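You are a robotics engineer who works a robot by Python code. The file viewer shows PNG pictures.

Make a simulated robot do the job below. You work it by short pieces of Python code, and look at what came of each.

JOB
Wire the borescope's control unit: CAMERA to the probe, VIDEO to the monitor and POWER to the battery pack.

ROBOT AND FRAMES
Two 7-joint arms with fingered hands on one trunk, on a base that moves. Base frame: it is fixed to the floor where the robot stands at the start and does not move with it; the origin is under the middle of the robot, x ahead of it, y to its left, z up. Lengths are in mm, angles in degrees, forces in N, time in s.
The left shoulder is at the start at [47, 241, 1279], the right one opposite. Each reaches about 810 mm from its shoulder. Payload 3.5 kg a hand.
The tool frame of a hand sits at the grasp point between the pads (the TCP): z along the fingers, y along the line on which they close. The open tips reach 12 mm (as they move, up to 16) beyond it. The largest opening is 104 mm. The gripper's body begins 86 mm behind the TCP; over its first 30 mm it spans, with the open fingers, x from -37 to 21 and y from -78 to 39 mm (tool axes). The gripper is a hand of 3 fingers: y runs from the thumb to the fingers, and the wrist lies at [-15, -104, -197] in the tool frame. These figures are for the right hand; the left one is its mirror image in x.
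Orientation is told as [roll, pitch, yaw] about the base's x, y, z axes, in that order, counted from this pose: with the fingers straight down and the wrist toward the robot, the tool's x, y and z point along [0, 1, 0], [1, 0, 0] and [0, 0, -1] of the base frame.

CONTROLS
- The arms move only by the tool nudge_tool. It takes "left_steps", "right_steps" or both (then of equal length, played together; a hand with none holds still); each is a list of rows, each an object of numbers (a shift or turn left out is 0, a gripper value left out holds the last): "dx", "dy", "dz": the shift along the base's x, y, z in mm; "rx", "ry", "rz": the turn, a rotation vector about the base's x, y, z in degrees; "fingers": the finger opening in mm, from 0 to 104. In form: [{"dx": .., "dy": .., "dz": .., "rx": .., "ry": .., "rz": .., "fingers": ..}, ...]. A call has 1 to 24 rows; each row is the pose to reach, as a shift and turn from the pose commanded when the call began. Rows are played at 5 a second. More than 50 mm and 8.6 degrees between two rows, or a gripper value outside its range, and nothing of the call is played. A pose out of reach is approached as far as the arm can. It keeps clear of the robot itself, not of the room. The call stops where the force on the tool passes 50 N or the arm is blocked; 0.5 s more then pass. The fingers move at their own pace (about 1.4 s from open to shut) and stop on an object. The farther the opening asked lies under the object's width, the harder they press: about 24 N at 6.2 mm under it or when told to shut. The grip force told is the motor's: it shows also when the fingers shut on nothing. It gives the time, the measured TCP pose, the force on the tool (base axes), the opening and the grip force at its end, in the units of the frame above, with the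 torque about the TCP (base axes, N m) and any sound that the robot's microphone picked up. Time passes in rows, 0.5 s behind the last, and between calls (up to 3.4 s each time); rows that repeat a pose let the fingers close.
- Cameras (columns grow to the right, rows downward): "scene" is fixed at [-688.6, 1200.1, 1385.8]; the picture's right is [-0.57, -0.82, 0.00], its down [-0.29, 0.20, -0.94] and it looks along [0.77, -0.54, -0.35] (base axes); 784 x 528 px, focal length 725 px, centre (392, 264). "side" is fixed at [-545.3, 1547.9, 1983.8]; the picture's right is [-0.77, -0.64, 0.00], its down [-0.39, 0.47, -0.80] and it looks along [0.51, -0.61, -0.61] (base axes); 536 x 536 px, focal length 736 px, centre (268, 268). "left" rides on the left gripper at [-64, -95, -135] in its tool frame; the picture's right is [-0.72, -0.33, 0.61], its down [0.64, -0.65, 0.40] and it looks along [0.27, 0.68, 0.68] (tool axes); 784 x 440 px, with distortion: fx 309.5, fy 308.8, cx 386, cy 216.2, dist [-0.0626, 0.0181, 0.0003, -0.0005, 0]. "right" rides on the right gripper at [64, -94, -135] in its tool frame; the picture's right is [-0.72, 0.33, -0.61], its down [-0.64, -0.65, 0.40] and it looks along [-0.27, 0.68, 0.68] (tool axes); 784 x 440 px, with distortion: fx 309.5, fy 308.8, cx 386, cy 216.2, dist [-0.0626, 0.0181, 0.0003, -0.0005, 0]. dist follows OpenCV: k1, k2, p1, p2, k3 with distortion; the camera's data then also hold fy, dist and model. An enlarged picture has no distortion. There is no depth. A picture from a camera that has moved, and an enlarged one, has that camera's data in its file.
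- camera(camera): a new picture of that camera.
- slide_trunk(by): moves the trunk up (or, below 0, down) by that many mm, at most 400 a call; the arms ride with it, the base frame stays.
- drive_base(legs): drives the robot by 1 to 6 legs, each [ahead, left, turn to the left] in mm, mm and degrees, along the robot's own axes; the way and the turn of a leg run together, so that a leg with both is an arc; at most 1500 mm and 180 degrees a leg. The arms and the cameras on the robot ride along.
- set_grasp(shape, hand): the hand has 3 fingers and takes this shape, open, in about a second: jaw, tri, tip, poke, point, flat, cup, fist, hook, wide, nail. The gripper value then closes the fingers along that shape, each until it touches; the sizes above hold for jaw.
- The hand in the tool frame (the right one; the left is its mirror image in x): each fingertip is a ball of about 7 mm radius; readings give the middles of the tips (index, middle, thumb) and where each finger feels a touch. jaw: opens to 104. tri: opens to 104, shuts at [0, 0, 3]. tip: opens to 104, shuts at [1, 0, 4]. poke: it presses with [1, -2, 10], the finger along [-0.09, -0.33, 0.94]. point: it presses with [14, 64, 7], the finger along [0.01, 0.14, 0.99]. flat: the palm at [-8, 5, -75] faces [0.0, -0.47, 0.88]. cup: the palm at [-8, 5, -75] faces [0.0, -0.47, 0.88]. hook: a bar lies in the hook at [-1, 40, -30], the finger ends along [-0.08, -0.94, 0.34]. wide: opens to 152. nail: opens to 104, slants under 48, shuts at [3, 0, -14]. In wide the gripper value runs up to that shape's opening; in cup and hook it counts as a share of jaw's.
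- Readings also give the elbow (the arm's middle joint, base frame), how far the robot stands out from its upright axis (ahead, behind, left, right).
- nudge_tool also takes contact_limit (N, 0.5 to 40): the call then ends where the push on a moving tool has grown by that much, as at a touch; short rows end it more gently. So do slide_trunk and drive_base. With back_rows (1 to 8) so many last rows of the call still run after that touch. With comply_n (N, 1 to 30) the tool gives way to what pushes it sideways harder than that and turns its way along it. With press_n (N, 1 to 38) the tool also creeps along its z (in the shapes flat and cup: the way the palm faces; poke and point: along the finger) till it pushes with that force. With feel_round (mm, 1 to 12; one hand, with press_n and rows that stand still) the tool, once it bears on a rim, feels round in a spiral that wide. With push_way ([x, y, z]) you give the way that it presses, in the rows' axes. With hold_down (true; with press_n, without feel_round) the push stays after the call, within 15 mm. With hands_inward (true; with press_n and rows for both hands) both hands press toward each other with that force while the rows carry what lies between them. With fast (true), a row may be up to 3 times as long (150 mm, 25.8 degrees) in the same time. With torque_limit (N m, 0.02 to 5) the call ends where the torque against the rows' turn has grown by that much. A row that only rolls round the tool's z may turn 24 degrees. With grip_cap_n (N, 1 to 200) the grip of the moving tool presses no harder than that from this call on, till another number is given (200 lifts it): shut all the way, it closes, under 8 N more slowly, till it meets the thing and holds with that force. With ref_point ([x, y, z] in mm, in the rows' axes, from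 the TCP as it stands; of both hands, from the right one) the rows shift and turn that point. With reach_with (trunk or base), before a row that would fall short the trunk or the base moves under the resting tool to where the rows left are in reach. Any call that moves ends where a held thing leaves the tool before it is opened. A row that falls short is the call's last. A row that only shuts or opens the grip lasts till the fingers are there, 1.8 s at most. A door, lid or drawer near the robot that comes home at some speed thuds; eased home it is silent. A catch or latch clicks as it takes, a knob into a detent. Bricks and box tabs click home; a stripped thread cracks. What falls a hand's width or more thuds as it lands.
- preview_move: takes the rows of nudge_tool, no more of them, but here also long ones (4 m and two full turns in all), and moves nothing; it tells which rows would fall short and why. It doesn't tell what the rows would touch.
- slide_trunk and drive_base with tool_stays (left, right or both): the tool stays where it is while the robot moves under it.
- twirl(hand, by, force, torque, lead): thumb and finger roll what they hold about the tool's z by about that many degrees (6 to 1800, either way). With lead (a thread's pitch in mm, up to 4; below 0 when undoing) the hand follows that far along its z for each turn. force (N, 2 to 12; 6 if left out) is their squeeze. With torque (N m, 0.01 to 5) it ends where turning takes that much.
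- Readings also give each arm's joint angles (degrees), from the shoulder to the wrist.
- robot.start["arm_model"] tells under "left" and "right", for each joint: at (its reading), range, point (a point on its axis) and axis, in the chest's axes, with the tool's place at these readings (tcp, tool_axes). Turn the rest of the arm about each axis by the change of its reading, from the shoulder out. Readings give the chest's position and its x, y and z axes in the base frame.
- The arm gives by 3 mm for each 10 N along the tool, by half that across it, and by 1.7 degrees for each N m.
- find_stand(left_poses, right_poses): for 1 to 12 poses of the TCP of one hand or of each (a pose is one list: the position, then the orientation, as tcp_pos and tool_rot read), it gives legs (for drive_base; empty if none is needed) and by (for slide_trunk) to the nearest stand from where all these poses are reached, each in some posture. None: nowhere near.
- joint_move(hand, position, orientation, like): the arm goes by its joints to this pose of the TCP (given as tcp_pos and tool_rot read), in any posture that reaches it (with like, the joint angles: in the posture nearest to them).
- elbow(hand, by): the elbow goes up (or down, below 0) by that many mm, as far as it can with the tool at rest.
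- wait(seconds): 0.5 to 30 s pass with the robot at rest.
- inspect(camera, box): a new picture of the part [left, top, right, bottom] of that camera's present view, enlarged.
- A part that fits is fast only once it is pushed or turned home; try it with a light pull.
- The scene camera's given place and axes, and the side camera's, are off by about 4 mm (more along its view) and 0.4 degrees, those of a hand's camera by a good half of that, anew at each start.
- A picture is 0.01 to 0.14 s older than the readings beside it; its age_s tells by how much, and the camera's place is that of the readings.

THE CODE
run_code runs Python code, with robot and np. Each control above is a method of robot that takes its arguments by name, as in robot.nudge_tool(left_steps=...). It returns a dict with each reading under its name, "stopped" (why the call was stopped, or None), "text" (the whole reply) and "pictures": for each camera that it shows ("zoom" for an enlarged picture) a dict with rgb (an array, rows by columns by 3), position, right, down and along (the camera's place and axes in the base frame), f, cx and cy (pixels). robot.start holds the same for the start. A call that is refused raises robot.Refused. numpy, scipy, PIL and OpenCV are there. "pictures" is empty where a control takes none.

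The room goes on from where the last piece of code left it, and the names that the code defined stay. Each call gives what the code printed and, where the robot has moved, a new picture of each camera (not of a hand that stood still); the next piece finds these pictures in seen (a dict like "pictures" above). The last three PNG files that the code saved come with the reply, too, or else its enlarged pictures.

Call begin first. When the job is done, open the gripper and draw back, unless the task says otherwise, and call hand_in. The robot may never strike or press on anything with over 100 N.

Request:
begin()

```text
The code runs in /workdir/runs/start0.
t: 0.0
left_tcp_pos: [328.0, 424.8, 1160.0]
left_tool_rot: [0.0, 0.1, 0.1]
left_wrist_force: [0.5, 0.2, -0.4]
left_moment: [-0.01, 0.01, 0.0]
left_width: 103.7
left_gripper_force: 0.0
left_shape: jaw
left_fingertips: [[-6.0, 57.6, 3.6], [11.2, 59.1, 4.2], [-0.2, -58.9, 2.4]]
left_joint angles: [-1.9, 60.4, 47.5, 134.8, 74.9, -104.9, 21.6]
left_elbow: [49.0, 513.5, 1148.7]
right_tcp_pos: [491.2, 24.8, 1166.5]
right_tool_rot: [0.0, 0.1, -0.1]
right_wrist_force: [-0.1, 0.1, -0.8]
right_moment: [0.0, 0.02, -0.03]
right_width: 103.7
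right_gripper_force: 0.1
right_shape: jaw
right_fingertips: [[6.6, 58.0, 2.9], [-10.5, 58.5, 4.5], [0.2, -58.8, 1.8]]
right_joint angles: [90.0, 7.1, -69.3, 96.4, 49.3, -105.2, 75.9]
right_elbow: [349.9, -253.6, 1264.2]
trunk travel left (down, up): [-375.0, 379.0]
robot x, y, heading: [-0.4, 0.1, -0.1]
stands out: [567.0, 240.0, 584.0, 310.0]
chest position: [26.3, 0.3, 1281.5]
chest axes: [[0.9972, 0.0, -0.0753], [0.0, 1.0, 0.0], [0.0753, 0.0, 0.9972]]
at 0 s; pictures: scene, right, left, side
```

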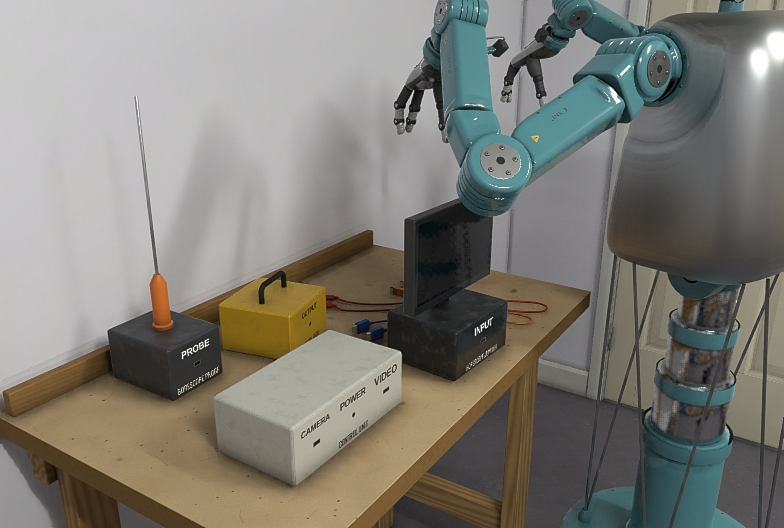

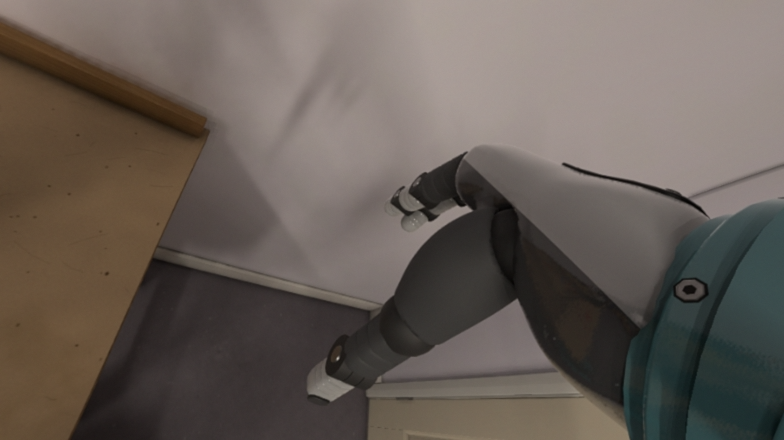

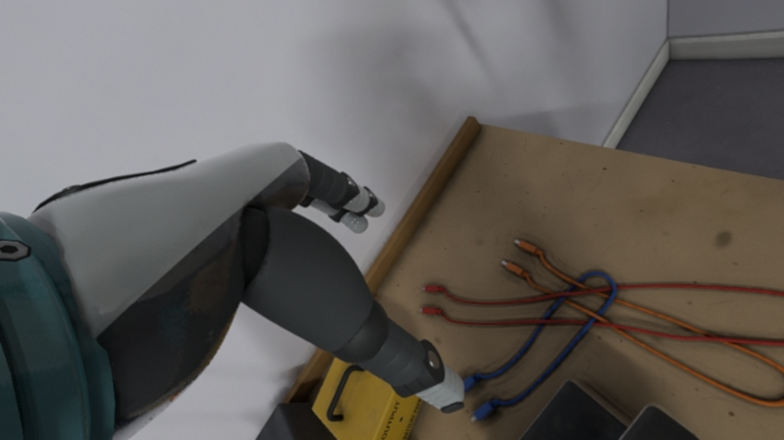

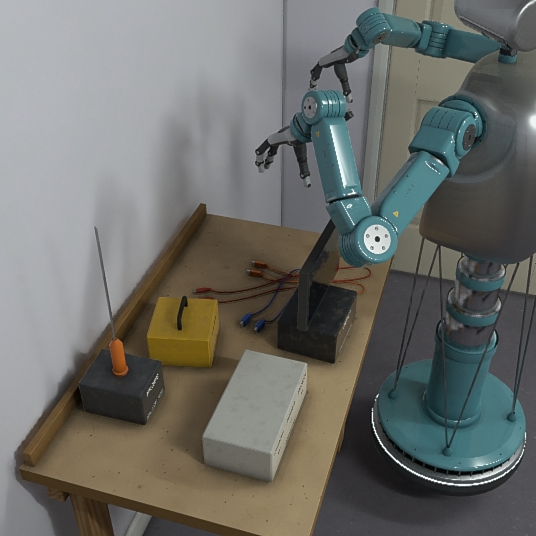

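```python
import numpy as np, cv2
from PIL import Image
print(robot.start.keys())
for k,v in robot.start['pictures'].items():
    print(k,{a:(b if a!='rgb' else b.shape) for a,b in v.items()})
print(robot.start['arm_model'])
r=robot.inspect(camera='scene',box=[200,310,420,490])
r=robot.inspect(camera='scene',box=[320,250,570,400])
r=robot.inspect(camera='side',box=[170,220,390,370])
```

```text
dict_keys(['stopped', 'text', 't', 'left_tcp_pos', 'left_tool_rot', 'left_wrist_force', 'left_moment', 'left_width', 'left_gripper_force', 'left_shape', 'left_fingertips', 'left_joint angles', 'left_elbow', 'right_tcp_pos', 'right_tool_rot', 'right_wrist_force', 'right_moment', 'right_width', 'right_gripper_force', 'right_shape', 'right_fingertips', 'right_joint angles', 'right_elbow', 'trunk travel left (down, up)', 'robot x, y, heading', 'stands out', 'chest position', 'chest axes', 'pictures', 'arm_model'])
scene {'position': array([-688.6, 1200.1, 1385.8]), 'right': array([-0.5739, -0.8189,  0.    ]), 'down': array([-0.2877,  0.2016, -0.9363]), 'along': array([ 0.7668, -0.5373, -0.3512]), 'f': 725.3, 'cx': 392.0, 'cy': 264.0, 'age_s': 0.051, 'rgb': (528, 784, 3)}
right {'position': array([ 397.7,   88.1, 1300.3]), 'right': array([ 0.3263, -0.7197,  0.6128]), 'down': array([-0.6534, -0.6402, -0.404 ]), 'along': array([ 0.6832, -0.2686, -0.6791]), 'f': 309.5, 'cx': 386.0, 'cy': 216.2, 'fy': 308.8, 'dist': array([-0.0626,  0.0181,  0.0003, -0.0005,  0.    ]), 'model': 'radial', 'age_s': 0.044, 'rgb': (440, 784, 3)}
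left {'position': array([ 233.3,  361.5, 1294.4]), 'right': array([-0.326 , -0.7194, -0.6133]), 'down': array([-0.6533,  0.6404, -0.4038]), 'along': array([ 0.6834,  0.269 , -0.6788]), 'f': 309.5, 'cx': 386.0, 'cy': 216.2, 'fy': 308.8, 'dist': array([-0.0626,  0.0181,  0.0003, -0.0005,  0.    ]), 'model': 'radial', 'age_s': 0.027, 'rgb': (440, 784, 3)}
side {'position': array([-545.3, 1547.9, 1983.8]), 'right': array([-0.7707, -0.6372,  0.    ]), 'down': array([-0.386 ,  0.4668, -0.7957]), 'along': array([ 0.507 , -0.6132, -0.6057]), 'f': 736.3, 'cx': 268.0, 'cy': 268.0, 'age_s': 0.031, 'rgb': (536, 536, 3)}
{'left': {'at': [-1.85, 60.4, 47.48, 134.85, 74.92, -104.92, 21.56], 'range': [[-66.0, 170.0], [-23.0, 147.0], [-147.0, 147.0], [2.0, 144.0], [-164.0, 164.0], [-115.0, 115.0], [-172.0, 172.0]], 'point': [[20.0, 173.5, 0.0], [20.0, 240.5, 0.0], [18.6, 319.2, -44.7], [35.2, 513.2, -131.1], [93.9, 506.7, -58.5], [189.5, 439.5, 90.4], [225.8, 439.4, 49.1]], 'axis': [[0.0, -1.0, 0.0], [0.9995, 0.0, -0.0323], [0.016, -0.8695, 0.4937], [0.7177, -0.3338, -0.6112], [-0.5049, 0.3551, -0.7868], [-0.2764, -0.93, -0.2423], [-0.6601, 0.0005, 0.7512]], 'slides': [False, False, False, False, False, False, False], 'tcp': [308.5, 424.3, -98.4], 'tool_axes': [[0.0004, 1.0, -0.0003], [0.9972, -0.0004, 0.0751], [0.0751, -0.0004, -0.9972]]}, 'right': {'at': [89.98, 7.11, -69.25, 96.42, 49.25, -105.19, 75.89], 'range': [[-66.0, 170.0], [-23.0, 147.0], [-147.0, 147.0], [2.0, 144.0], [-164.0, 164.0], [-115.0, 115.0], [-172.0, 172.0]], 'point': [[20.0, -173.5, 0.0], [20.0, -240.5, 0.0], [109.8, -251.7, 0.0], [322.6, -251.2, 10.1], [351.7, -168.4, 42.6], [352.5, 8.8, 109.2], [388.8, 8.8, 67.9]], 'axis': [[0.0, -1.0, 0.0], [-0.0004, 0.0, -1.0], [0.9923, -0.1238, -0.0004], [-0.0435, -0.3515, 0.9352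], [0.0042, 0.936, 0.352], [0.7285, -0.244, 0.6402], [0.66, -0.0003, -0.7512]], 'slides': [False, False, False, False, False, False, False], 'tcp': [471.4, 23.9, -79.6], 'tool_axes': [[0.0004, 1.0, -0.0001], [0.9972, -0.0004, 0.075], [0.075, -0.0001, -0.9972]]}}
at 0 s; pictures: 002_zoom.png, 003_zoom.png, 004_zoom.png
```

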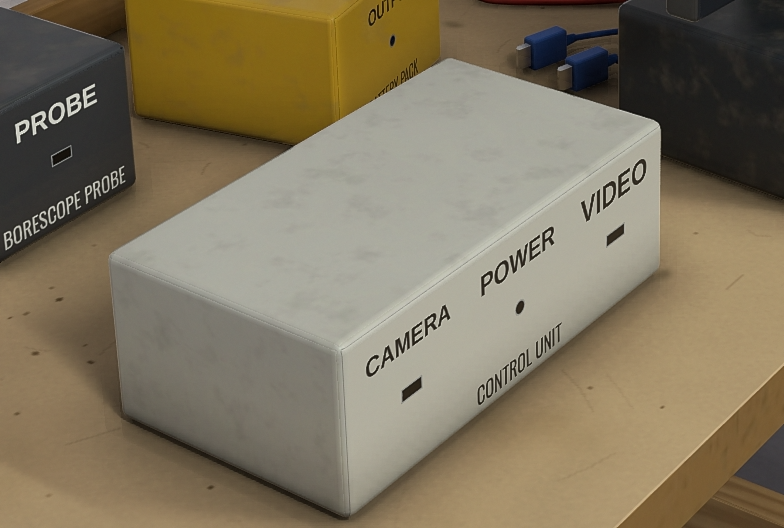

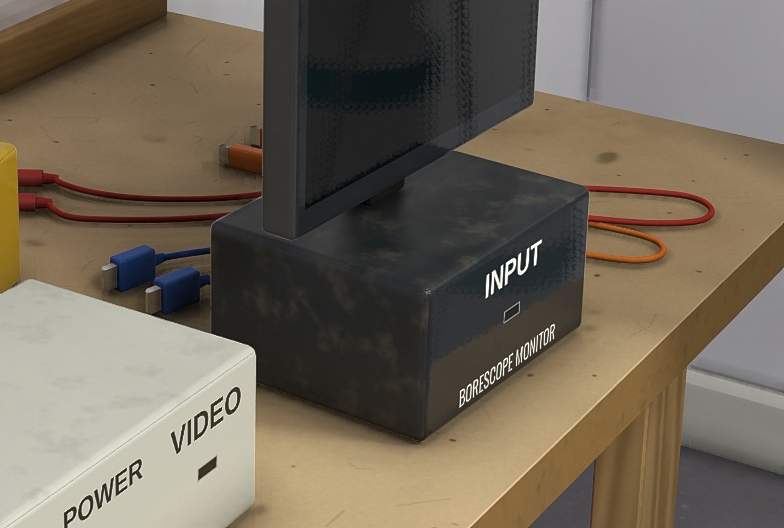

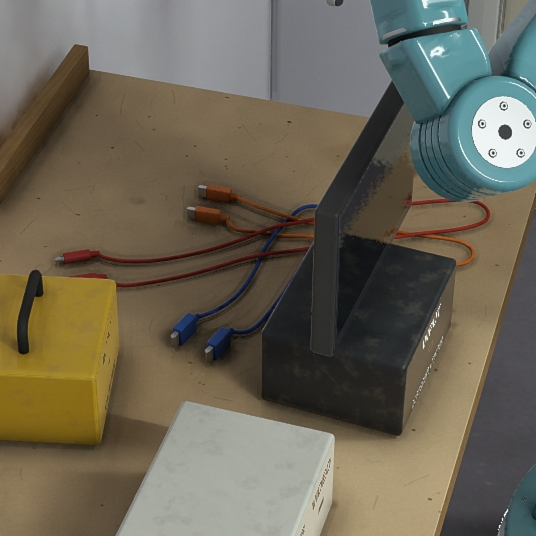

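```python
r=robot.inspect(camera='left',box=[400,210,660,440]); 
r=robot.inspect(camera='left',box=[520,220,784,440]); 
r=robot.inspect(camera='scene',box=[100,260,340,420])
```

```text
at 0 s; pictures: 005_zoom.png, 006_zoom.png, 007_zoom.png
```

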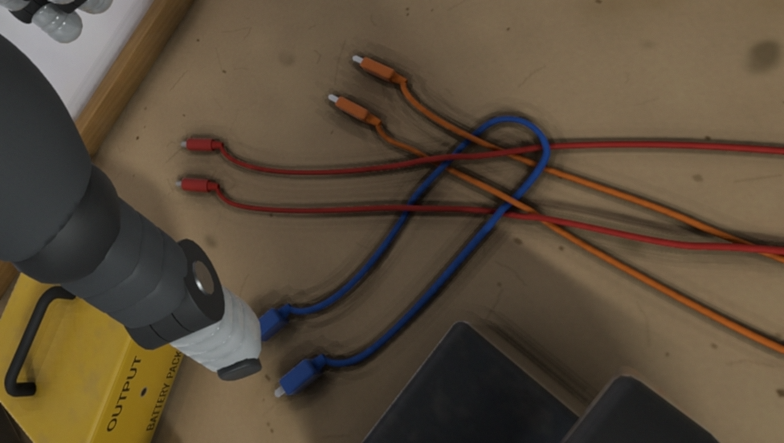

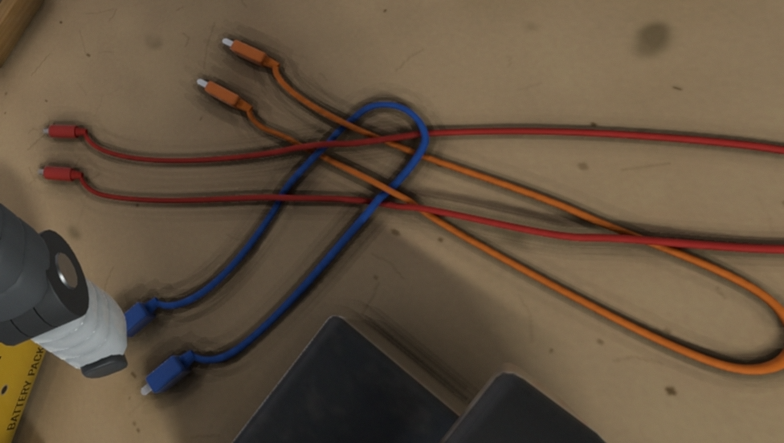

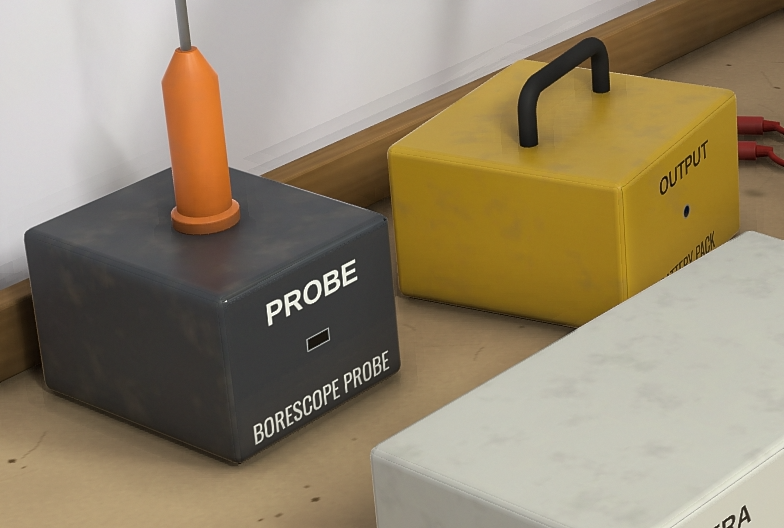

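```python
from scipy.spatial.transform import Rotation as Rot
np.set_printoptions(precision=1,suppress=True,linewidth=160)
def ray(p,u,v):
    fx=p['f'];fy=p.get('fy',fx)
    if 'dist' in p and p['dist'] is not None and np.any(p['dist']):
        K=np.array([[fx,0,p['cx']],[0,fy,p['cy']],[0,0,1.]])
        x,y=cv2.undistortPoints(np.array([[[u,v]]],float),K,np.array(p['dist'],float))[0,0]
    else: x,y=(u-p['cx'])/fx,(v-p['cy'])/fy
    d=np.array(p['along'])+x*np.array(p['right'])+y*np.array(p['down'])
    return np.array(p['position'],float),d/np.linalg.norm(d)
def proj(p,X):
    X=np.atleast_2d(np.array(X,float))-p['position']
    c=np.stack([X@p['right'],X@p['down'],X@p['along']],1)
    x,y=c[:,0]/c[:,2],c[:,1]/c[:,2]
    if 'dist' in p and p['dist'] is not None:
        k1,k2,p1,p2,k3=p['dist'];r2=x*x+y*y;s=1+k1*r2+k2*r2*r2+k3*r2**3
        x,y=x*s+2*p1*x*y+p2*(r2+2*x*x),y*s+p1*(r2+2*y*y)+2*p2*x*y
    return np.stack([p['cx']+p['f']*x,p['cy']+p.get('fy',p['f'])*y],1).squeeze()
def tri(*obs):
    A=np.zeros((3,3));b=np.zeros(3);rs=[ray(*o) for o in obs]
    for o,d in rs:
        M=np.eye(3)-np.outer(d,d);A+=M;b+=M@o
    X=np.linalg.solve(A,b)
    return X,np.array([np.linalg.norm(np.cross(X-o,d)) for o,d in rs])
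def onz(p,u,v,z):
    o,d=ray(p,u,v);return o+d*(z-o[2])/d[2]
def onplane(p,u,v,P,n):
    o,d=ray(p,u,v);return o+d*((np.array(P)-o)@n)/(d@n)
Z={}
def zoom(cam,box,name=None):
    r=robot.inspect(camera=cam,box=[int(round(b)) for b in box]);p=r['pictures']['zoom']
    if name:Z[name]=p
    return p
S0=robot.start['pictures']
a=zoom('side',[190,335,330,485],'side_cu')
b=zoom('side',[70,285,230,435],'side_pb')
c=zoom('side',[260,270,370,380],'side_mon')
print({k:v for k,v in a.items() if k!='rgb'})
```

```text
{'position': array([-545.3, 1547.9, 1983.8]), 'right': array([-0.8, -0.6,  0. ]), 'down': array([-0.4,  0.5, -0.8]), 'along': array([ 0.5, -0.6, -0.6]), 'f': 2631.1, 'cx': 296.6, 'cy': -239.4, 'age_s': 0.031}
at 0 s; pictures: 008_zoom.png, 009_zoom.png, 010_zoom.png
```

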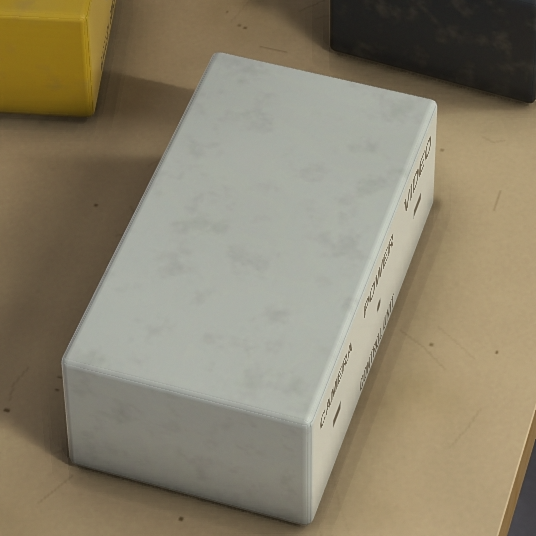

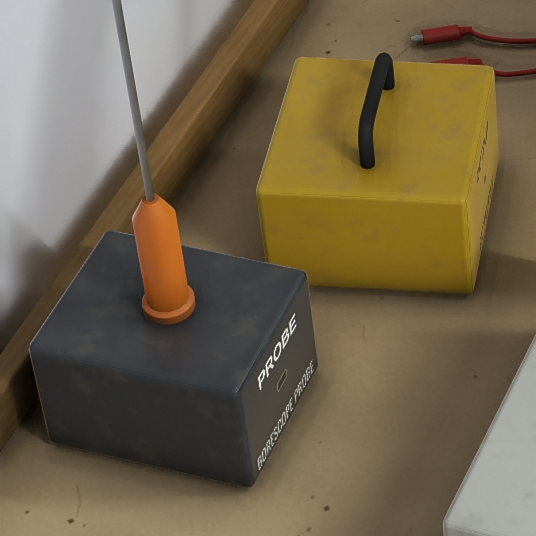

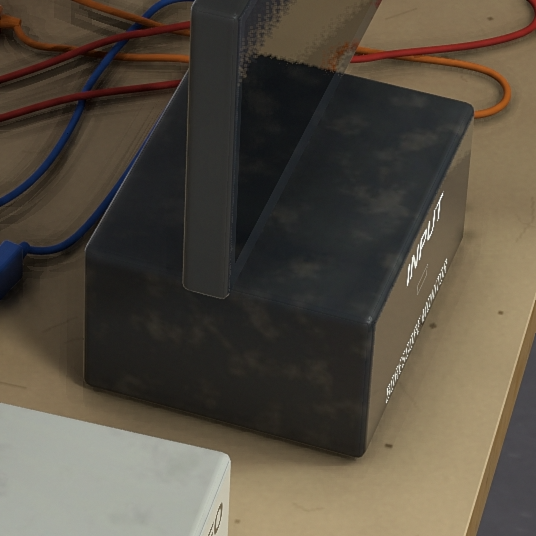

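```python
sc_cu=zoom('scene',[200,310,420,490],'sc_cu'); sc_mon=zoom('scene',[320,250,570,400],'sc_mon'); sc_pb=zoom('scene',[100,260,340,420],'sc_pb')
sd_l=zoom('side',[170,220,390,370],'sd_l')
P={}
def T(name,*obs):
    X,e=tri(*obs);P[name]=X;print(name,X,e)
T('cu_top_front_left',(sc_cu,343,348),(a,311,421))
T('cu_bot_front_left',(sc_cu,348,519),(a,311,524))
T('cu_top_back_left',(sc_cu,109,257),(a,63,361))
T('cu_bot_back_left',(sc_cu,123,415),(a,70,461))
T('cu_top_front_right',(sc_cu,660,122),(a,437,102))
T('cu_top_back_right',(sc_cu,447,58),(a,218,53))
T('cu_CAM',(sc_cu,412,390),(a,337,414))
T('cu_POW',(sc_cu,520,307),(a,379,304))
T('cu_VID',(sc_cu,615,235),(a,417,206))
T('pb_sock',(sc_pb,318,340),(b,282,380))
T('pb_tfl',(sc_pb,224,301),(b,237,391))
T('pb_bfl',(sc_pb,238,464),(b,252,487))
T('pb_tfr',(sc_pb,387,215),(b,306,271))
T('pb_tbl',(sc_pb,25,232),(b,30,346))
T('pb_tbr',(sc_pb,178,167),(b,107,232))
T('bat_tfl',(sc_pb,622,186),(b,467,197))
T('bat_tfr',(sc_pb,736,91),(b,494,67))
T('bat_tbl',(sc_pb,388,150),(b,257,190))
T('bat_tbr',(sc_pb,522,60),(b,298,58))
T('bat_bbl',(sc_pb,399,295),(b,268,280))
T('bat_sock',(sc_pb,686,211),(b,485,186))
T('mon_sock',(sc_mon,511,312),(c,423,279))
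T('mon_tfl',(sc_mon,429,292),(c,372,321))
T('mon_bfl',(sc_mon,423,442),(c,362,458))
T('mon_tfr',(sc_mon,588,188),(c,473,105))
T('mon_tbl',(sc_mon,211,222),(c,86,250))
T('scr_bl',(sc_mon,296,237),(c,229,298))
T('blue1',(sc_mon,131,268),(sd_l,185,326))
T('blue2',(sc_mon,178,287),(sd_l,220,341))
T('probe_tip',(S0['scene'],136,97),(S0['side'],96,227))
T('scr_top_l',(S0['scene'],412,219),(S0['side'],304,270))
T('tab_far_r',(S0['scene'],372,231),(S0['side'],204,204))
T('tab_back_l',(S0['scene'],0,418),(S0['side'],22,466))
```

```text
cu_top_front_left [ 12.3 860.  878.1] [1.8 1.8]
cu_bot_front_left [ 11.  862.  793.3] [0.9 0.9]
cu_top_back_left [140.7 912.4 876.8] [2.3 2.3]
cu_bot_back_left [141.9 912.4 791.1] [1.9 1.9]
cu_top_front_right [103.7 629.8 877.4] [2.1 2.1]
cu_top_back_right [231.4 681.2 877.6] [2. 2.]
cu_CAM [ 26.7 820.1 833.8] [1.6 1.6]
cu_POW [ 57.3 744.1 833.2] [1.5 1.5]
cu_VID [ 86.7 669.6 832.7] [2. 2.]
pb_sock [326.  868.8 832.7] [2.8 2.8]
pb_tfl [308.3 916.9 875.4] [3.2 3.2]
pb_bfl [305.4 919.6 791.7] [2.3 2.3]
pb_tfr [348.7 820.4 877.5] [3.1 3.1]
pb_tbl [433.3 973.2 876.6] [3.5 3.5]
pb_tbr [473.7 881.2 876.1] [0.9 0.9]
bat_tfl [318.5 704.5 875.1] [1.8 1.8]
bat_tfr [396.1 593.  874.7] [2.8 2.8]
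bat_tbl [431.5 785.9 874.2] [3. 3.]
bat_tbr [511.8 671.1 873. ] [4. 4.]
bat_bbl [435.5 784.8 786.6] [2. 2.]
bat_sock [349.2 654.2 833.8] [4.2 4.2]
mon_sock [132.6 436.8 829.7] [1.3 1.3]
mon_tfl [108.4 517.  873.7] [1.7 1.7]
mon_bfl [107.8 517.8 787.5] [1.5 1.5]
mon_tfr [161.3 356.5 872.6] [1.8 1.8]
mon_tbl [238.2 563.  876. ] [2.6 2.6]
scr_bl [149.2 572.  903.2] [2.2 2.2]
blue1 [362.  534.5 793.6] [0.8 0.8]
blue2 [318.3 530.7 796.6] [1.8 1.8]
probe_tip [ 392.   895.8 1242.5] [3.6 3.6]
scr_top_l [ 167.7  565.3 1058.3] [2.6 2.6]
tab_far_r [780.  237.7 814.5] [4.5 4.5]
tab_back_l [ 423.  1144.3  783.3] [1.2 1.2]
at 0 s; pictures: 012_zoom.png, 013_zoom.png, 014_zoom.png
```

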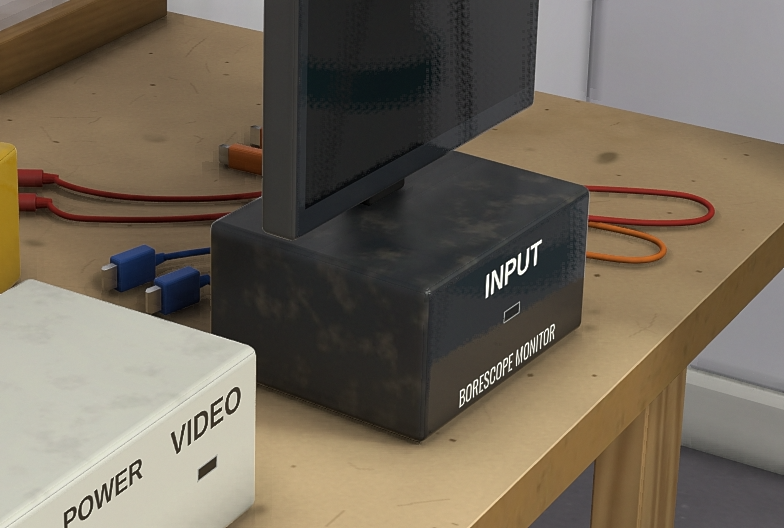

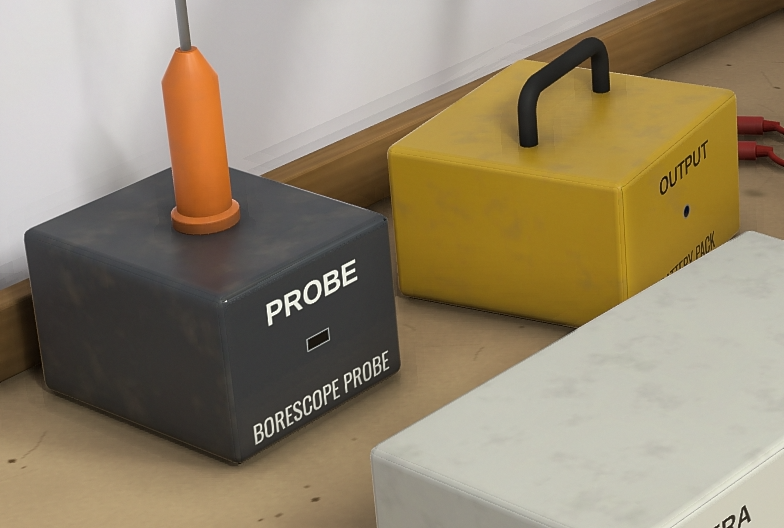

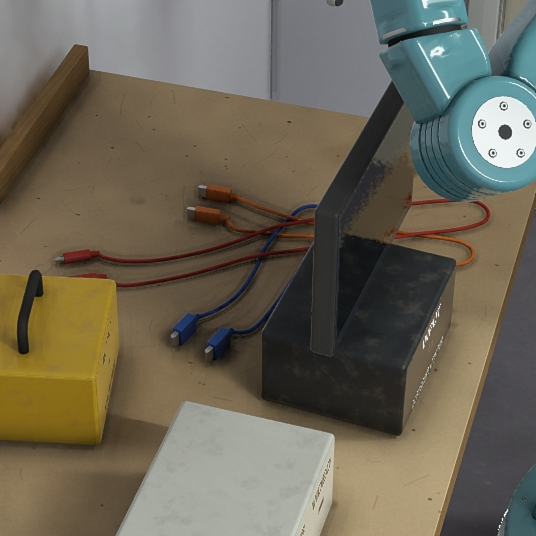

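```python
def ortho(p,z,x0,x1,y0,y1,s=1.0,grid=100):
    # picture: up = +x, left = +y
    xs=np.arange(x1,x0,-1/s);ys=np.arange(y1,y0,-1/s)
    X,Y=np.meshgrid(xs,ys,indexing='ij')
    pts=np.stack([X.ravel(),Y.ravel(),np.full(X.size,z)],1)
    uv=proj(p,pts).reshape(X.shape+(2,)).astype(np.float32)
    back=((pts-p['position'])@p['along']<=0).reshape(X.shape);uv[back]=-1
    im=cv2.remap(np.ascontiguousarray(p['rgb']),uv[...,0],uv[...,1],cv2.INTER_CUBIC)
    if grid:
        for gx in np.arange(np.ceil(x0/grid)*grid,x1,grid):
            r=int((x1-gx)*s);cv2.line(im,(0,r),(im.shape[1],r),(0,255,255),1);cv2.putText(im,str(int(gx)),(2,r-2),0,0.4,(255,255,0),1)
        for gy in np.arange(np.ceil(y0/grid)*grid,y1,grid):
            c_=int((y1-gy)*s);cv2.line(im,(c_,0),(c_,im.shape[0]),(0,255,255),1);cv2.putText(im,str(int(gy)),(c_+2,12),0,0.4,(255,255,0),1)
    return im
def save(im,n): Image.fromarray(im).save(n+'.png')
sdz=zoom('side',[0,190,400,536])
save(ortho(sdz,788,-250,900,-100,1250,0.8),'o_side')
save(ortho(S0['left'],790,0,900,-100,800,1.1),'o_left')
```

```text
at 0 s; pictures: o_side.png, o_left.png
```

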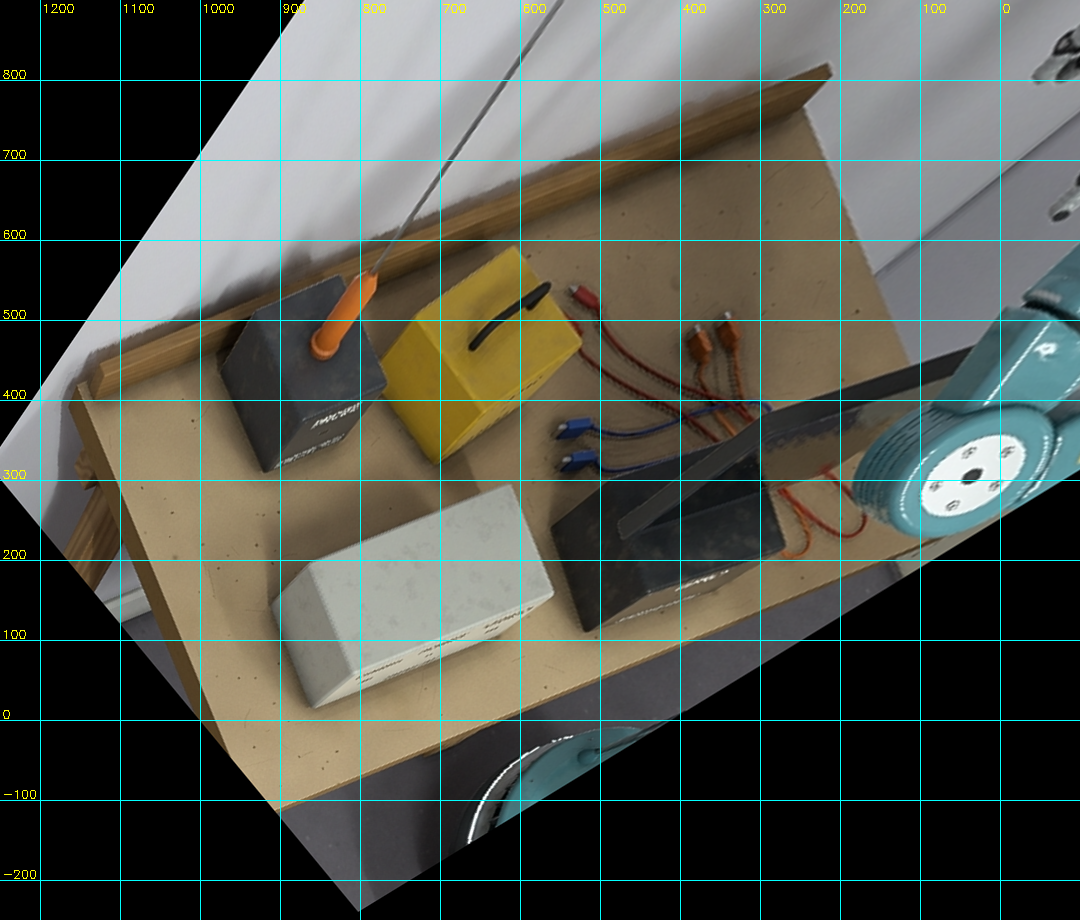

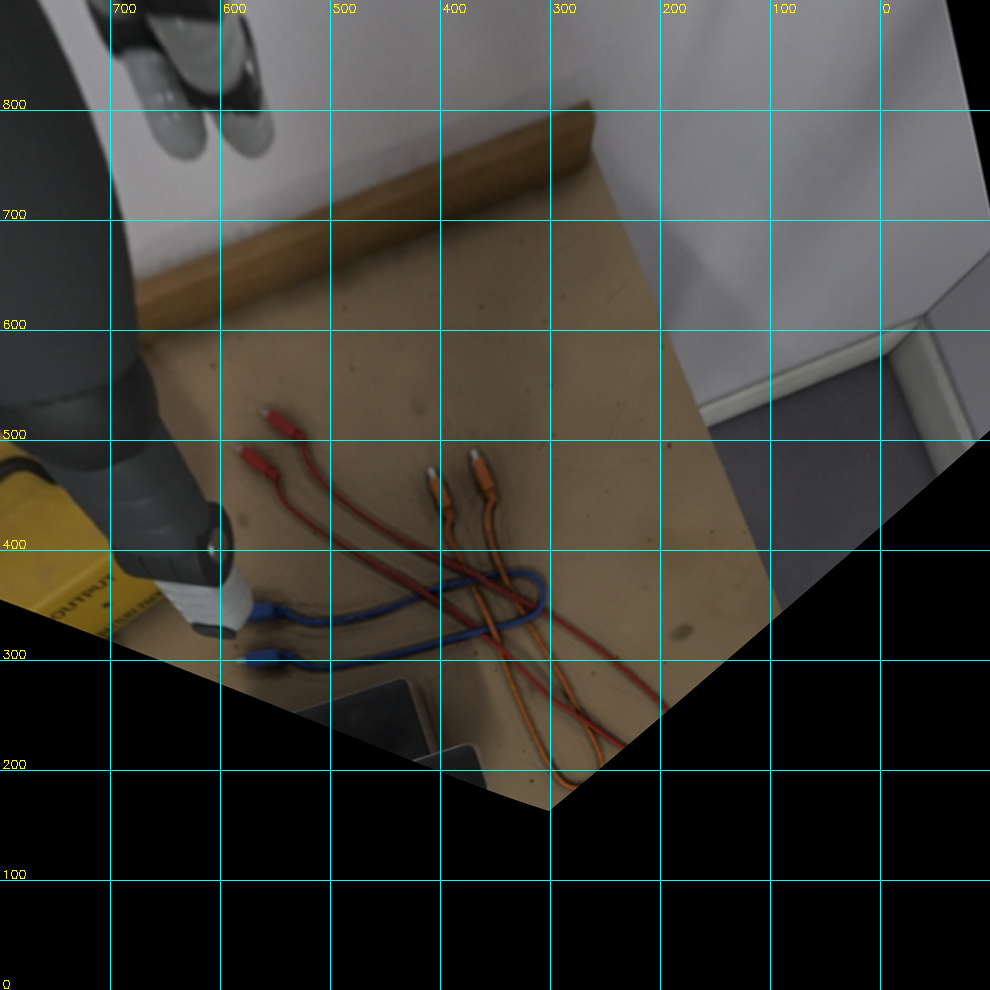

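```python
l1=zoom('left',[410,230,550,325],'l1')
l2=zoom('left',[520,255,650,345],'l2')
l3=zoom('scene',[322,290,402,350],'l3')
```

```text
at 0 s; pictures: 016_zoom.png, 017_zoom.png, 018_zoom.png
```

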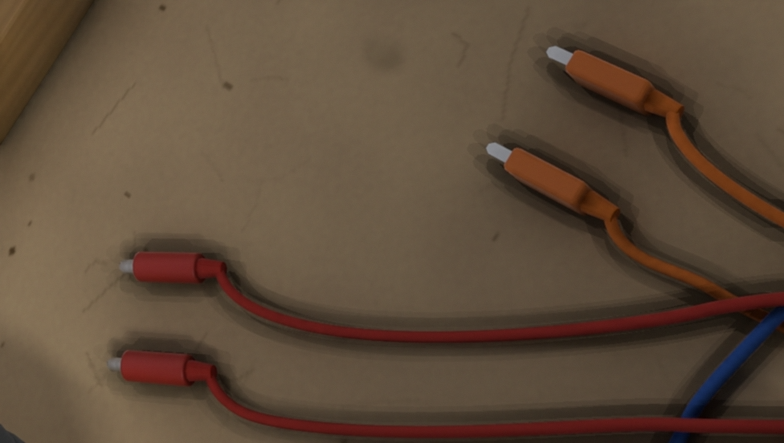

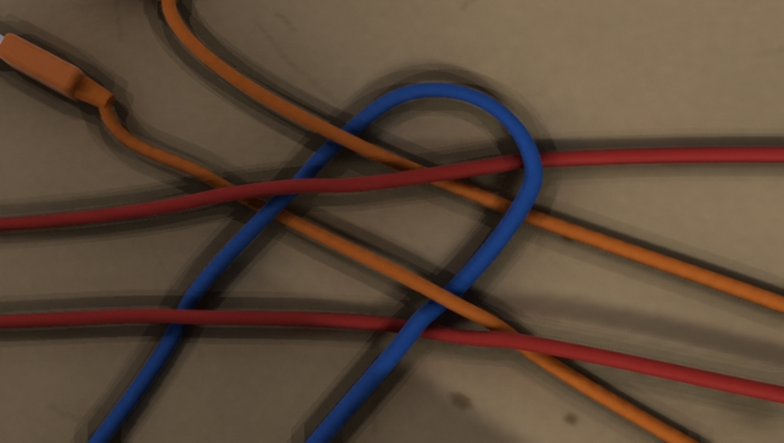

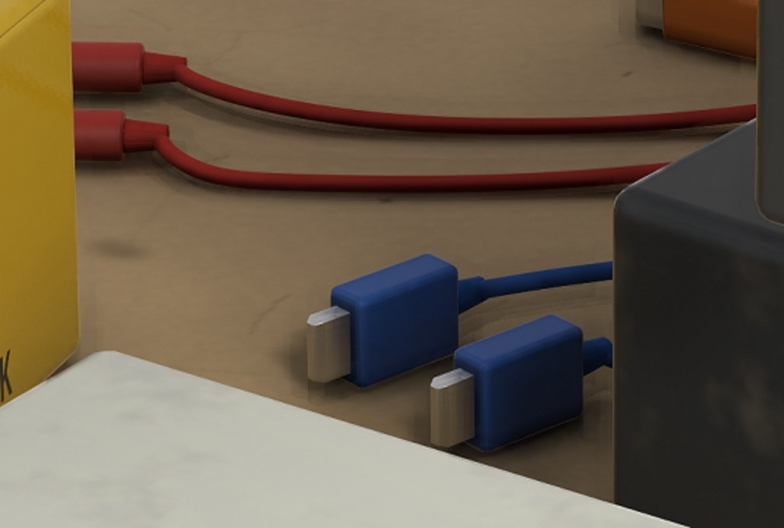

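```python
def zat(cam,pic,X,w=40,name=None):
    u,v=proj(pic,X);H,W=pic['rgb'].shape[:2];h=w*H/W
    return zoom(cam,[u-w/2,v-h/2,u+w/2,v+h/2],name)
ims=[]
for n in ['cu_CAM','cu_VID','pb_sock','mon_sock','cu_POW','bat_sock']:
    p=zat('scene',S0['scene'],P[n],60,'s_'+n); ims.append(p['rgb'][114:414,242:542])
save(np.vstack([np.hstack(ims[:3]),np.hstack(ims[3:])]),'socks')
```

```text
at 0 s; pictures: socks.png
```

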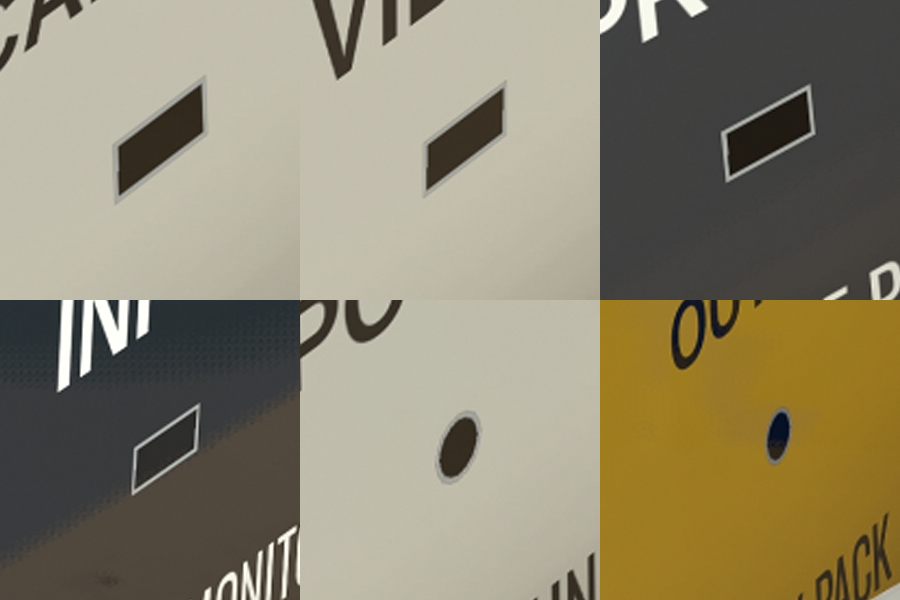

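```python
nf=np.array([.93,.37,0])
def meas(n,pts,off,nn=nf):
    p=Z['s_'+n];Q=[onplane(p,u-off[0]+242,v-off[1]+114,P[n],nn) for u,v in pts]
    print(n,'w',np.linalg.norm(Q[1]-Q[0]).round(1),np.linalg.norm(Q[2]-Q[3]).round(1),'h',np.linalg.norm(Q[3]-Q[0]).round(1),np.linalg.norm(Q[2]-Q[1]).round(1))
meas('cu_CAM',[(117,148),(203,83),(204,131),(119,197)],(0,0))
meas('cu_VID',[(426,149),(503,88),(504,132),(427,191)],(300,0))
meas('pb_sock',[(725,134),(808,90),(812,131),(728,176)],(600,0))
meas('mon_sock',[(136,451),(198,409),(196,447),(135,489)],(0,300),np.array([.95,.31,0]))
L0=S0['left']
print(tri((l1,125,266),(b,414,38)))
print(tri((l1,550,52),(sd_l,199,190)))
print(tri((l1,490,149),(sd_l,189,212)))
print(tri((L0,472,419),(sd_l,209,354)))
print(tri((L0,472,419),(l3,440,412)))
print(tri((sd_l,209,354),(l3,440,412)))
print(tri((L0,471,119),(sd_l,78,45)))
```

```text
cu_CAM w 13.8 13.7 h 5.8 5.7
cu_VID w 15.7 15.8 h 5.5 5.8
pb_sock w 13.5 13.7 h 5.7 5.7
mon_sock w 16.2 16.0 h 5.7 5.6
(array([518.2, 553.6, 808.3]), array([2.7, 2.7]))
(array([481.3, 370.9, 810.3]), array([2.6, 2.6]))
(array([464.3, 408. , 810.8]), array([1.9, 1.9]))
(array([297.4, 571.9, 817.6]), array([1.3, 1.3]))
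(array([293.8, 570.1, 811.7]), array([4.5, 4.5]))
(array([314.9, 552.5, 795.5]), array([0.9, 0.9]))
(array([750.7, 275.2, 836.9]), array([6., 6.]))
at 0 s; pictures: none, as the robot has not moved
```

```python
R0=np.array([[0,1,0],[1,0,0],[0,0,-1.]]).T
def rpy2R(r): return Rot.from_euler('xyz',r,degrees=True).as_matrix()@R0
def R2rpy(R): return Rot.from_matrix(R@R0.T).as_euler('xyz',degrees=True)
def rv(v): return Rot.from_rotvec(np.array(v,float),degrees=True).as_matrix()
AM=robot.start['arm_model']
ST=dict(robot.start)
def upd(r):
    for k,v in r.items():
        if k not in('pictures',): ST[k]=v
    return r
def chest(st=None):
    st=st or ST
    return np.array(st['chest position'],float),np.array(st['chest axes'],float).T
def fk(h,q,ch=None):
    m=AM[h];cp,cR=ch or chest()
    R=np.eye(3);t=np.zeros(3);pts=[];axs=[]
    for i in range(7):
        p=np.array(m['point'][i]);a=np.array(m['axis'][i]);a=a/np.linalg.norm(a)
        pts.append(cp+cR@(R@p+t));axs.append(cR@R@a)
        Ri=rv(a*(q[i]-m['at'][i]));t=t+R@(p-Ri@p);R=R@Ri
    return cp+cR@(R@np.array(m['tcp'])+t),cR@R@np.array(m['tool_axes']).T,np.array(pts),np.array(axs)
def pose(h): return np.array(ST[h+'_tcp_pos'],float),rpy2R(ST[h+'_tool_rot'])
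for h in('left','right'):
    p,R,pts,_=fk(h,ST[h+'_joint angles']);print(p,R2rpy(R),pose(h)[0]);print(pts);print((pts-p)@R)
print(onz(L0,668,58,0),onz(S0['side'],283,205,0),onz(S0['scene'],586,400,0))
print(robot.preview_move(left_steps=[{'dz':50}])['text'])
```

```text
[ 326.6  424.8 1160. ] [-0.1  0.   0.1] [ 328.   424.8 1160. ]
[[  46.2  173.8 1280. ]
 [  46.2  240.8 1280. ]
 [  41.4  319.5 1235.5]
 [  51.4  513.5 1148.1]
 [ 115.5  507.1 1216. ]
 [ 222.2  440.  1357.3]
 [ 255.3  440.  1313.3]]
[[-250.9 -280.7 -119.5]
 [-183.9 -280.6 -119.6]
 [-105.1 -285.3  -75.2]
 [  89.  -275.1   11.9]
 [  82.4 -211.1  -56. ]
 [  15.1 -104.5 -197.2]
 [  15.   -71.4 -153.3]]
[ 490.3   24.2 1166.4] [-0.1  0.1 -0. ] [ 491.2   24.8 1166.5]
[[  46.2 -173.2 1280. ]
 [  46.2 -240.2 1280. ]
 [ 135.8 -251.4 1273.3]
 [ 348.8 -250.8 1267.4]
 [ 380.2 -168.  1297.5]
 [ 386.1    9.2 1363.7]
 [ 419.1    9.2 1319.8]]
[[-197.7 -444.1 -112.9]
 [-264.7 -444.  -112.9]
 [-275.8 -354.5 -106.2]
 [-275.2 -141.5 -100.6]
 [-192.4 -110.1 -130.8]
 [ -15.2 -104.4 -197.2]
 [ -15.1  -71.3 -153.3]]
[1124.9 -585.1    0. ] [1389.5 -910.1    0. ] [ 782.9 -690.2    0. ]
every row is in reach
left fingertips at the last pose, as now bent (base frame): [[385.0, 418.0, 1206.0], [386.0, 435.0, 1205.0], [268.0, 424.0, 1207.0]]
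at 0 s; pictures: scene, side
```

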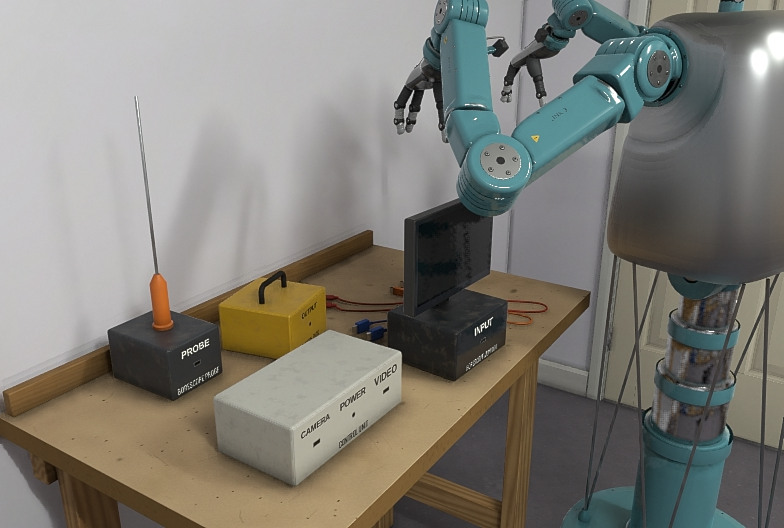

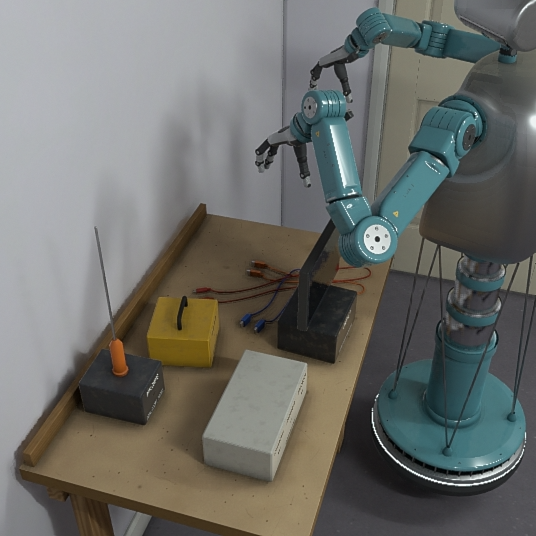

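```python
def brief(r,h=None):
    upd(r)
    s='t%.0f stopped=%s'%(r['t'],r['stopped'])
    for hh in ([h] if h else ['left','right']):
        s+='\n %s pos %s rot %s F %s M %s w %.1f gf %.1f elbow %s q %s'%(hh,r[hh+'_tcp_pos'],r[hh+'_tool_rot'],r[hh+'_wrist_force'],r[hh+'_moment'],r[hh+'_width'],r[hh+'_gripper_force'],r[hh+'_elbow'],r[hh+'_joint angles'])
    for k in r:
        if 'sound' in k or 'touch' in k or 'heard' in k: s+='\n %s: %s'%(k,r[k])
    print(s);return r
def mkrows(h,p1,R1=None,step=40,ang=7,fingers=None,hold=0,start=None):
    p0,Rc=start or pose(h)
    d=np.array(p1,float)-p0
    w=np.zeros(3) if R1 is None else Rot.from_matrix(R1@Rc.T).as_rotvec(degrees=True)
    n=int(max(1,np.ceil(np.linalg.norm(d)/step),np.ceil(np.linalg.norm(w)/ang)))
    rows=[]
    for i in list(range(1,n+1))+[n]*hold:
        f=i/n;row=dict(zip(['dx','dy','dz','rx','ry','rz'],[float(x) for x in np.r_[d*f,w*f]]))
        if fingers is not None: row['fingers']=float(fingers)
        rows.append(row)
    return rows
def goto(h,p1,R1=None,step=40,ang=7,fingers=None,hold=0,quiet=False,**kw):
    for it in range(8):
        rows=mkrows(h,p1,R1,step,ang,fingers,hold)
        r=upd(robot.nudge_tool(**{h+'_steps':rows[:24]},**kw))
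        if len(rows)<=24 or r['stopped']:break
    if not quiet or r['stopped']: brief(r,h)
    return r
def cam(c):
    return robot.camera(camera=c)['pictures'][c]
r=upd(robot.slide_trunk(by=130));print(r['text']);print(r.keys())
A1=cam('left')
```

```text
t: 2.1
left_tcp_pos: [327.3, 424.6, 1289.1]
left_tool_rot: [0.0, 0.2, 0.1]
left_wrist_force: [-0.3, -0.4, -0.5]
left_moment: [0.0, 0.02, -0.01]
left_width: 103.7
left_gripper_force: 0.1
left_shape: jaw
left_fingertips: [[-6.0, 57.6, 3.6], [11.2, 59.1, 4.2], [-0.2, -58.9, 2.4]]
left_joint angles: [1.3, 60.9, 39.9, 132.0, 72.2, -104.6, 21.4]
left_elbow: [50.2, 515.3, 1280.0]
right_tcp_pos: [491.8, 23.8, 1294.6]
right_tool_rot: [0.0, 0.2, -0.1]
right_wrist_force: [-0.4, 0.3, 0.5]
right_moment: [-0.01, 0.01, -0.02]
right_width: 103.7
right_gripper_force: 0.1
right_shape: jaw
right_fingertips: [[6.6, 58.0, 2.9], [-10.5, 58.5, 4.5], [0.2, -58.8, 1.8]]
right_joint angles: [73.6, -0.9, -52.4, 91.9, 29.5, -113.0, 59.4]
right_elbow: [319.9, -209.8, 1336.5]
trunk travel left (down, up): [-505.0, 249.0]
robot x, y, heading: [-0.4, 0.1, -0.1]
stands out: [567.0, 240.0, 585.0, 304.0]
chest position: [8.0, -0.3, 1409.3]
chest axes: [[0.9998, 0.0, -0.0219], [0.0, 1.0, -0.0001], [0.0219, 0.0001, 0.9998]]
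dict_keys(['stopped', 'text', 't', 'left_tcp_pos', 'left_tool_rot', 'left_wrist_force', 'left_moment', 'left_width', 'left_gripper_force', 'left_shape', 'left_fingertips', 'left_joint angles', 'left_elbow', 'right_tcp_pos', 'right_tool_rot', 'right_wrist_force', 'right_moment', 'right_width', 'right_gripper_force', 'right_shape', 'right_fingertips', 'right_joint angles', 'right_elbow', 'trunk travel left (down, up)', 'robot x, y, heading', 'stands out', 'chest position', 'chest axes', 'pictures'])
at 2 s; pictures: scene, right, left, side
```

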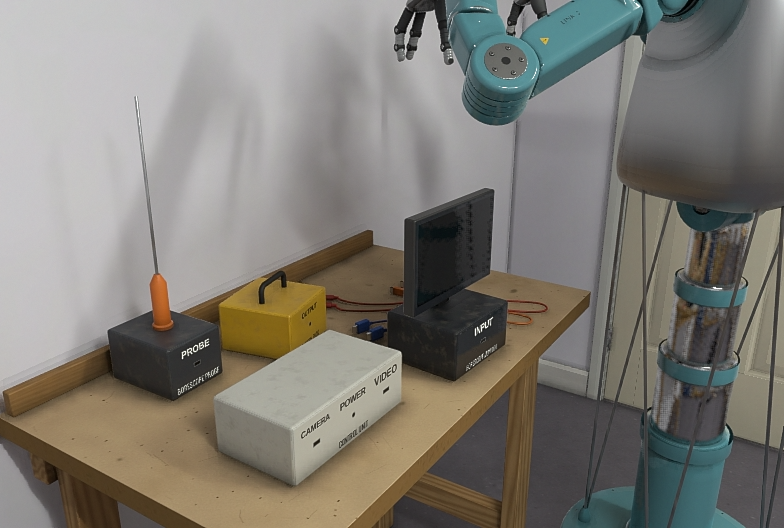

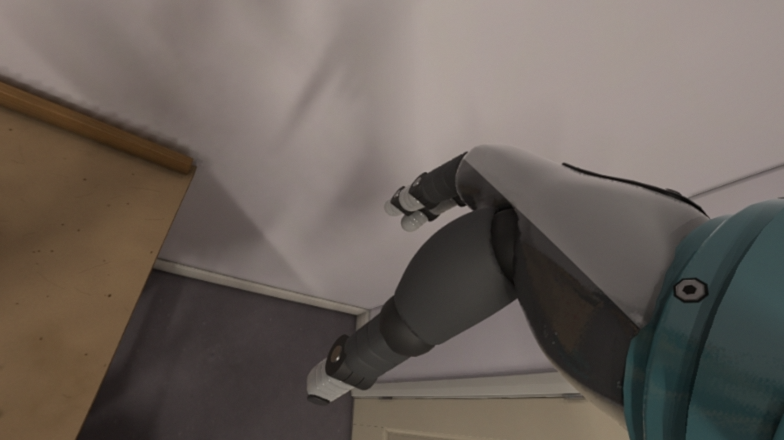

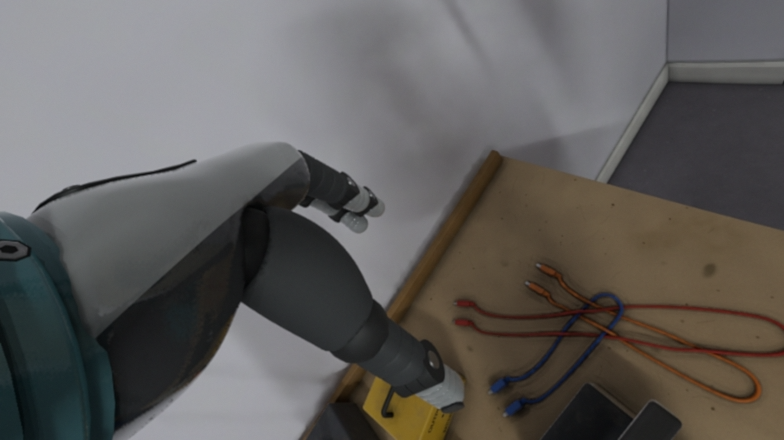

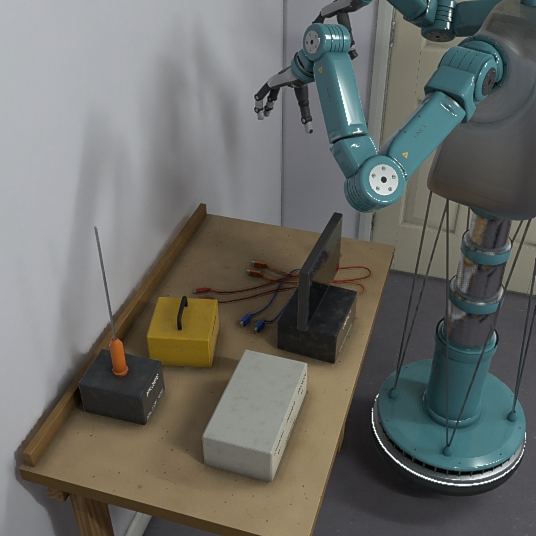

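```python
def ik(h,p,R,q0,ch=None,iters=60):
    q=np.array(q0,float);lim=np.array(AM[h]['range'])
    for it in range(iters):
        pp,RR,pts,ax=fk(h,q,ch)
        e=np.r_[p-pp,200*Rot.from_matrix(R@RR.T).as_rotvec()]
        if np.linalg.norm(e)<0.3:break
        J=np.vstack([np.cross(ax,pp-pts).T,200*ax.T])
        act=np.ones(7)
        for k in range(3):
            Ja=J*act;dq=Ja.T@np.linalg.solve(Ja@Ja.T+100*np.eye(6),e);dq=np.degrees(dq);m=np.abs(dq).max()
            if m>15:dq*=15/m
            bad=((q+dq<lim[:,0]+1)&(dq<0))|((q+dq>lim[:,1]-1)&(dq>0))
            if not bad.any():break
            act[bad]=0
        q=np.clip(q+dq,lim[:,0]+1,lim[:,1]-1)
    return q,np.linalg.norm(e)
def hd(a): return np.array([np.cos(np.radians(a)),np.sin(np.radians(a)),0.])
def Rtool(h,head,tilt=0,roll=0):
    # plug heading 'head'; wrist to the outer side; tilt: fingers point forward; roll about plug axis
    R=rpy2R([0,0,head+(-90 if h=='left' else 90)])
    a=hd(head);l=hd(head+90)
    return rv(a*roll)@rv(-l*tilt)@R
r=goto('left',[370,430,1120],rpy2R([0,28,0]))
A2=cam('left')
```

```text
t4 stopped=None
 left pos [370.5, 428.6, 1120.6] rot [-0.3, 28.0, 0.0] F [-0.4, 0.4, -0.5] M [0.0, -0.01, 0.02] w 103.6 gf 0.1 elbow [102.9, 510.6, 1294.8] q [22.4, 64.4, -15.1, 103.5, 65.5, -94.1, 18.7]
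at 3 s; pictures: scene, left, side
```

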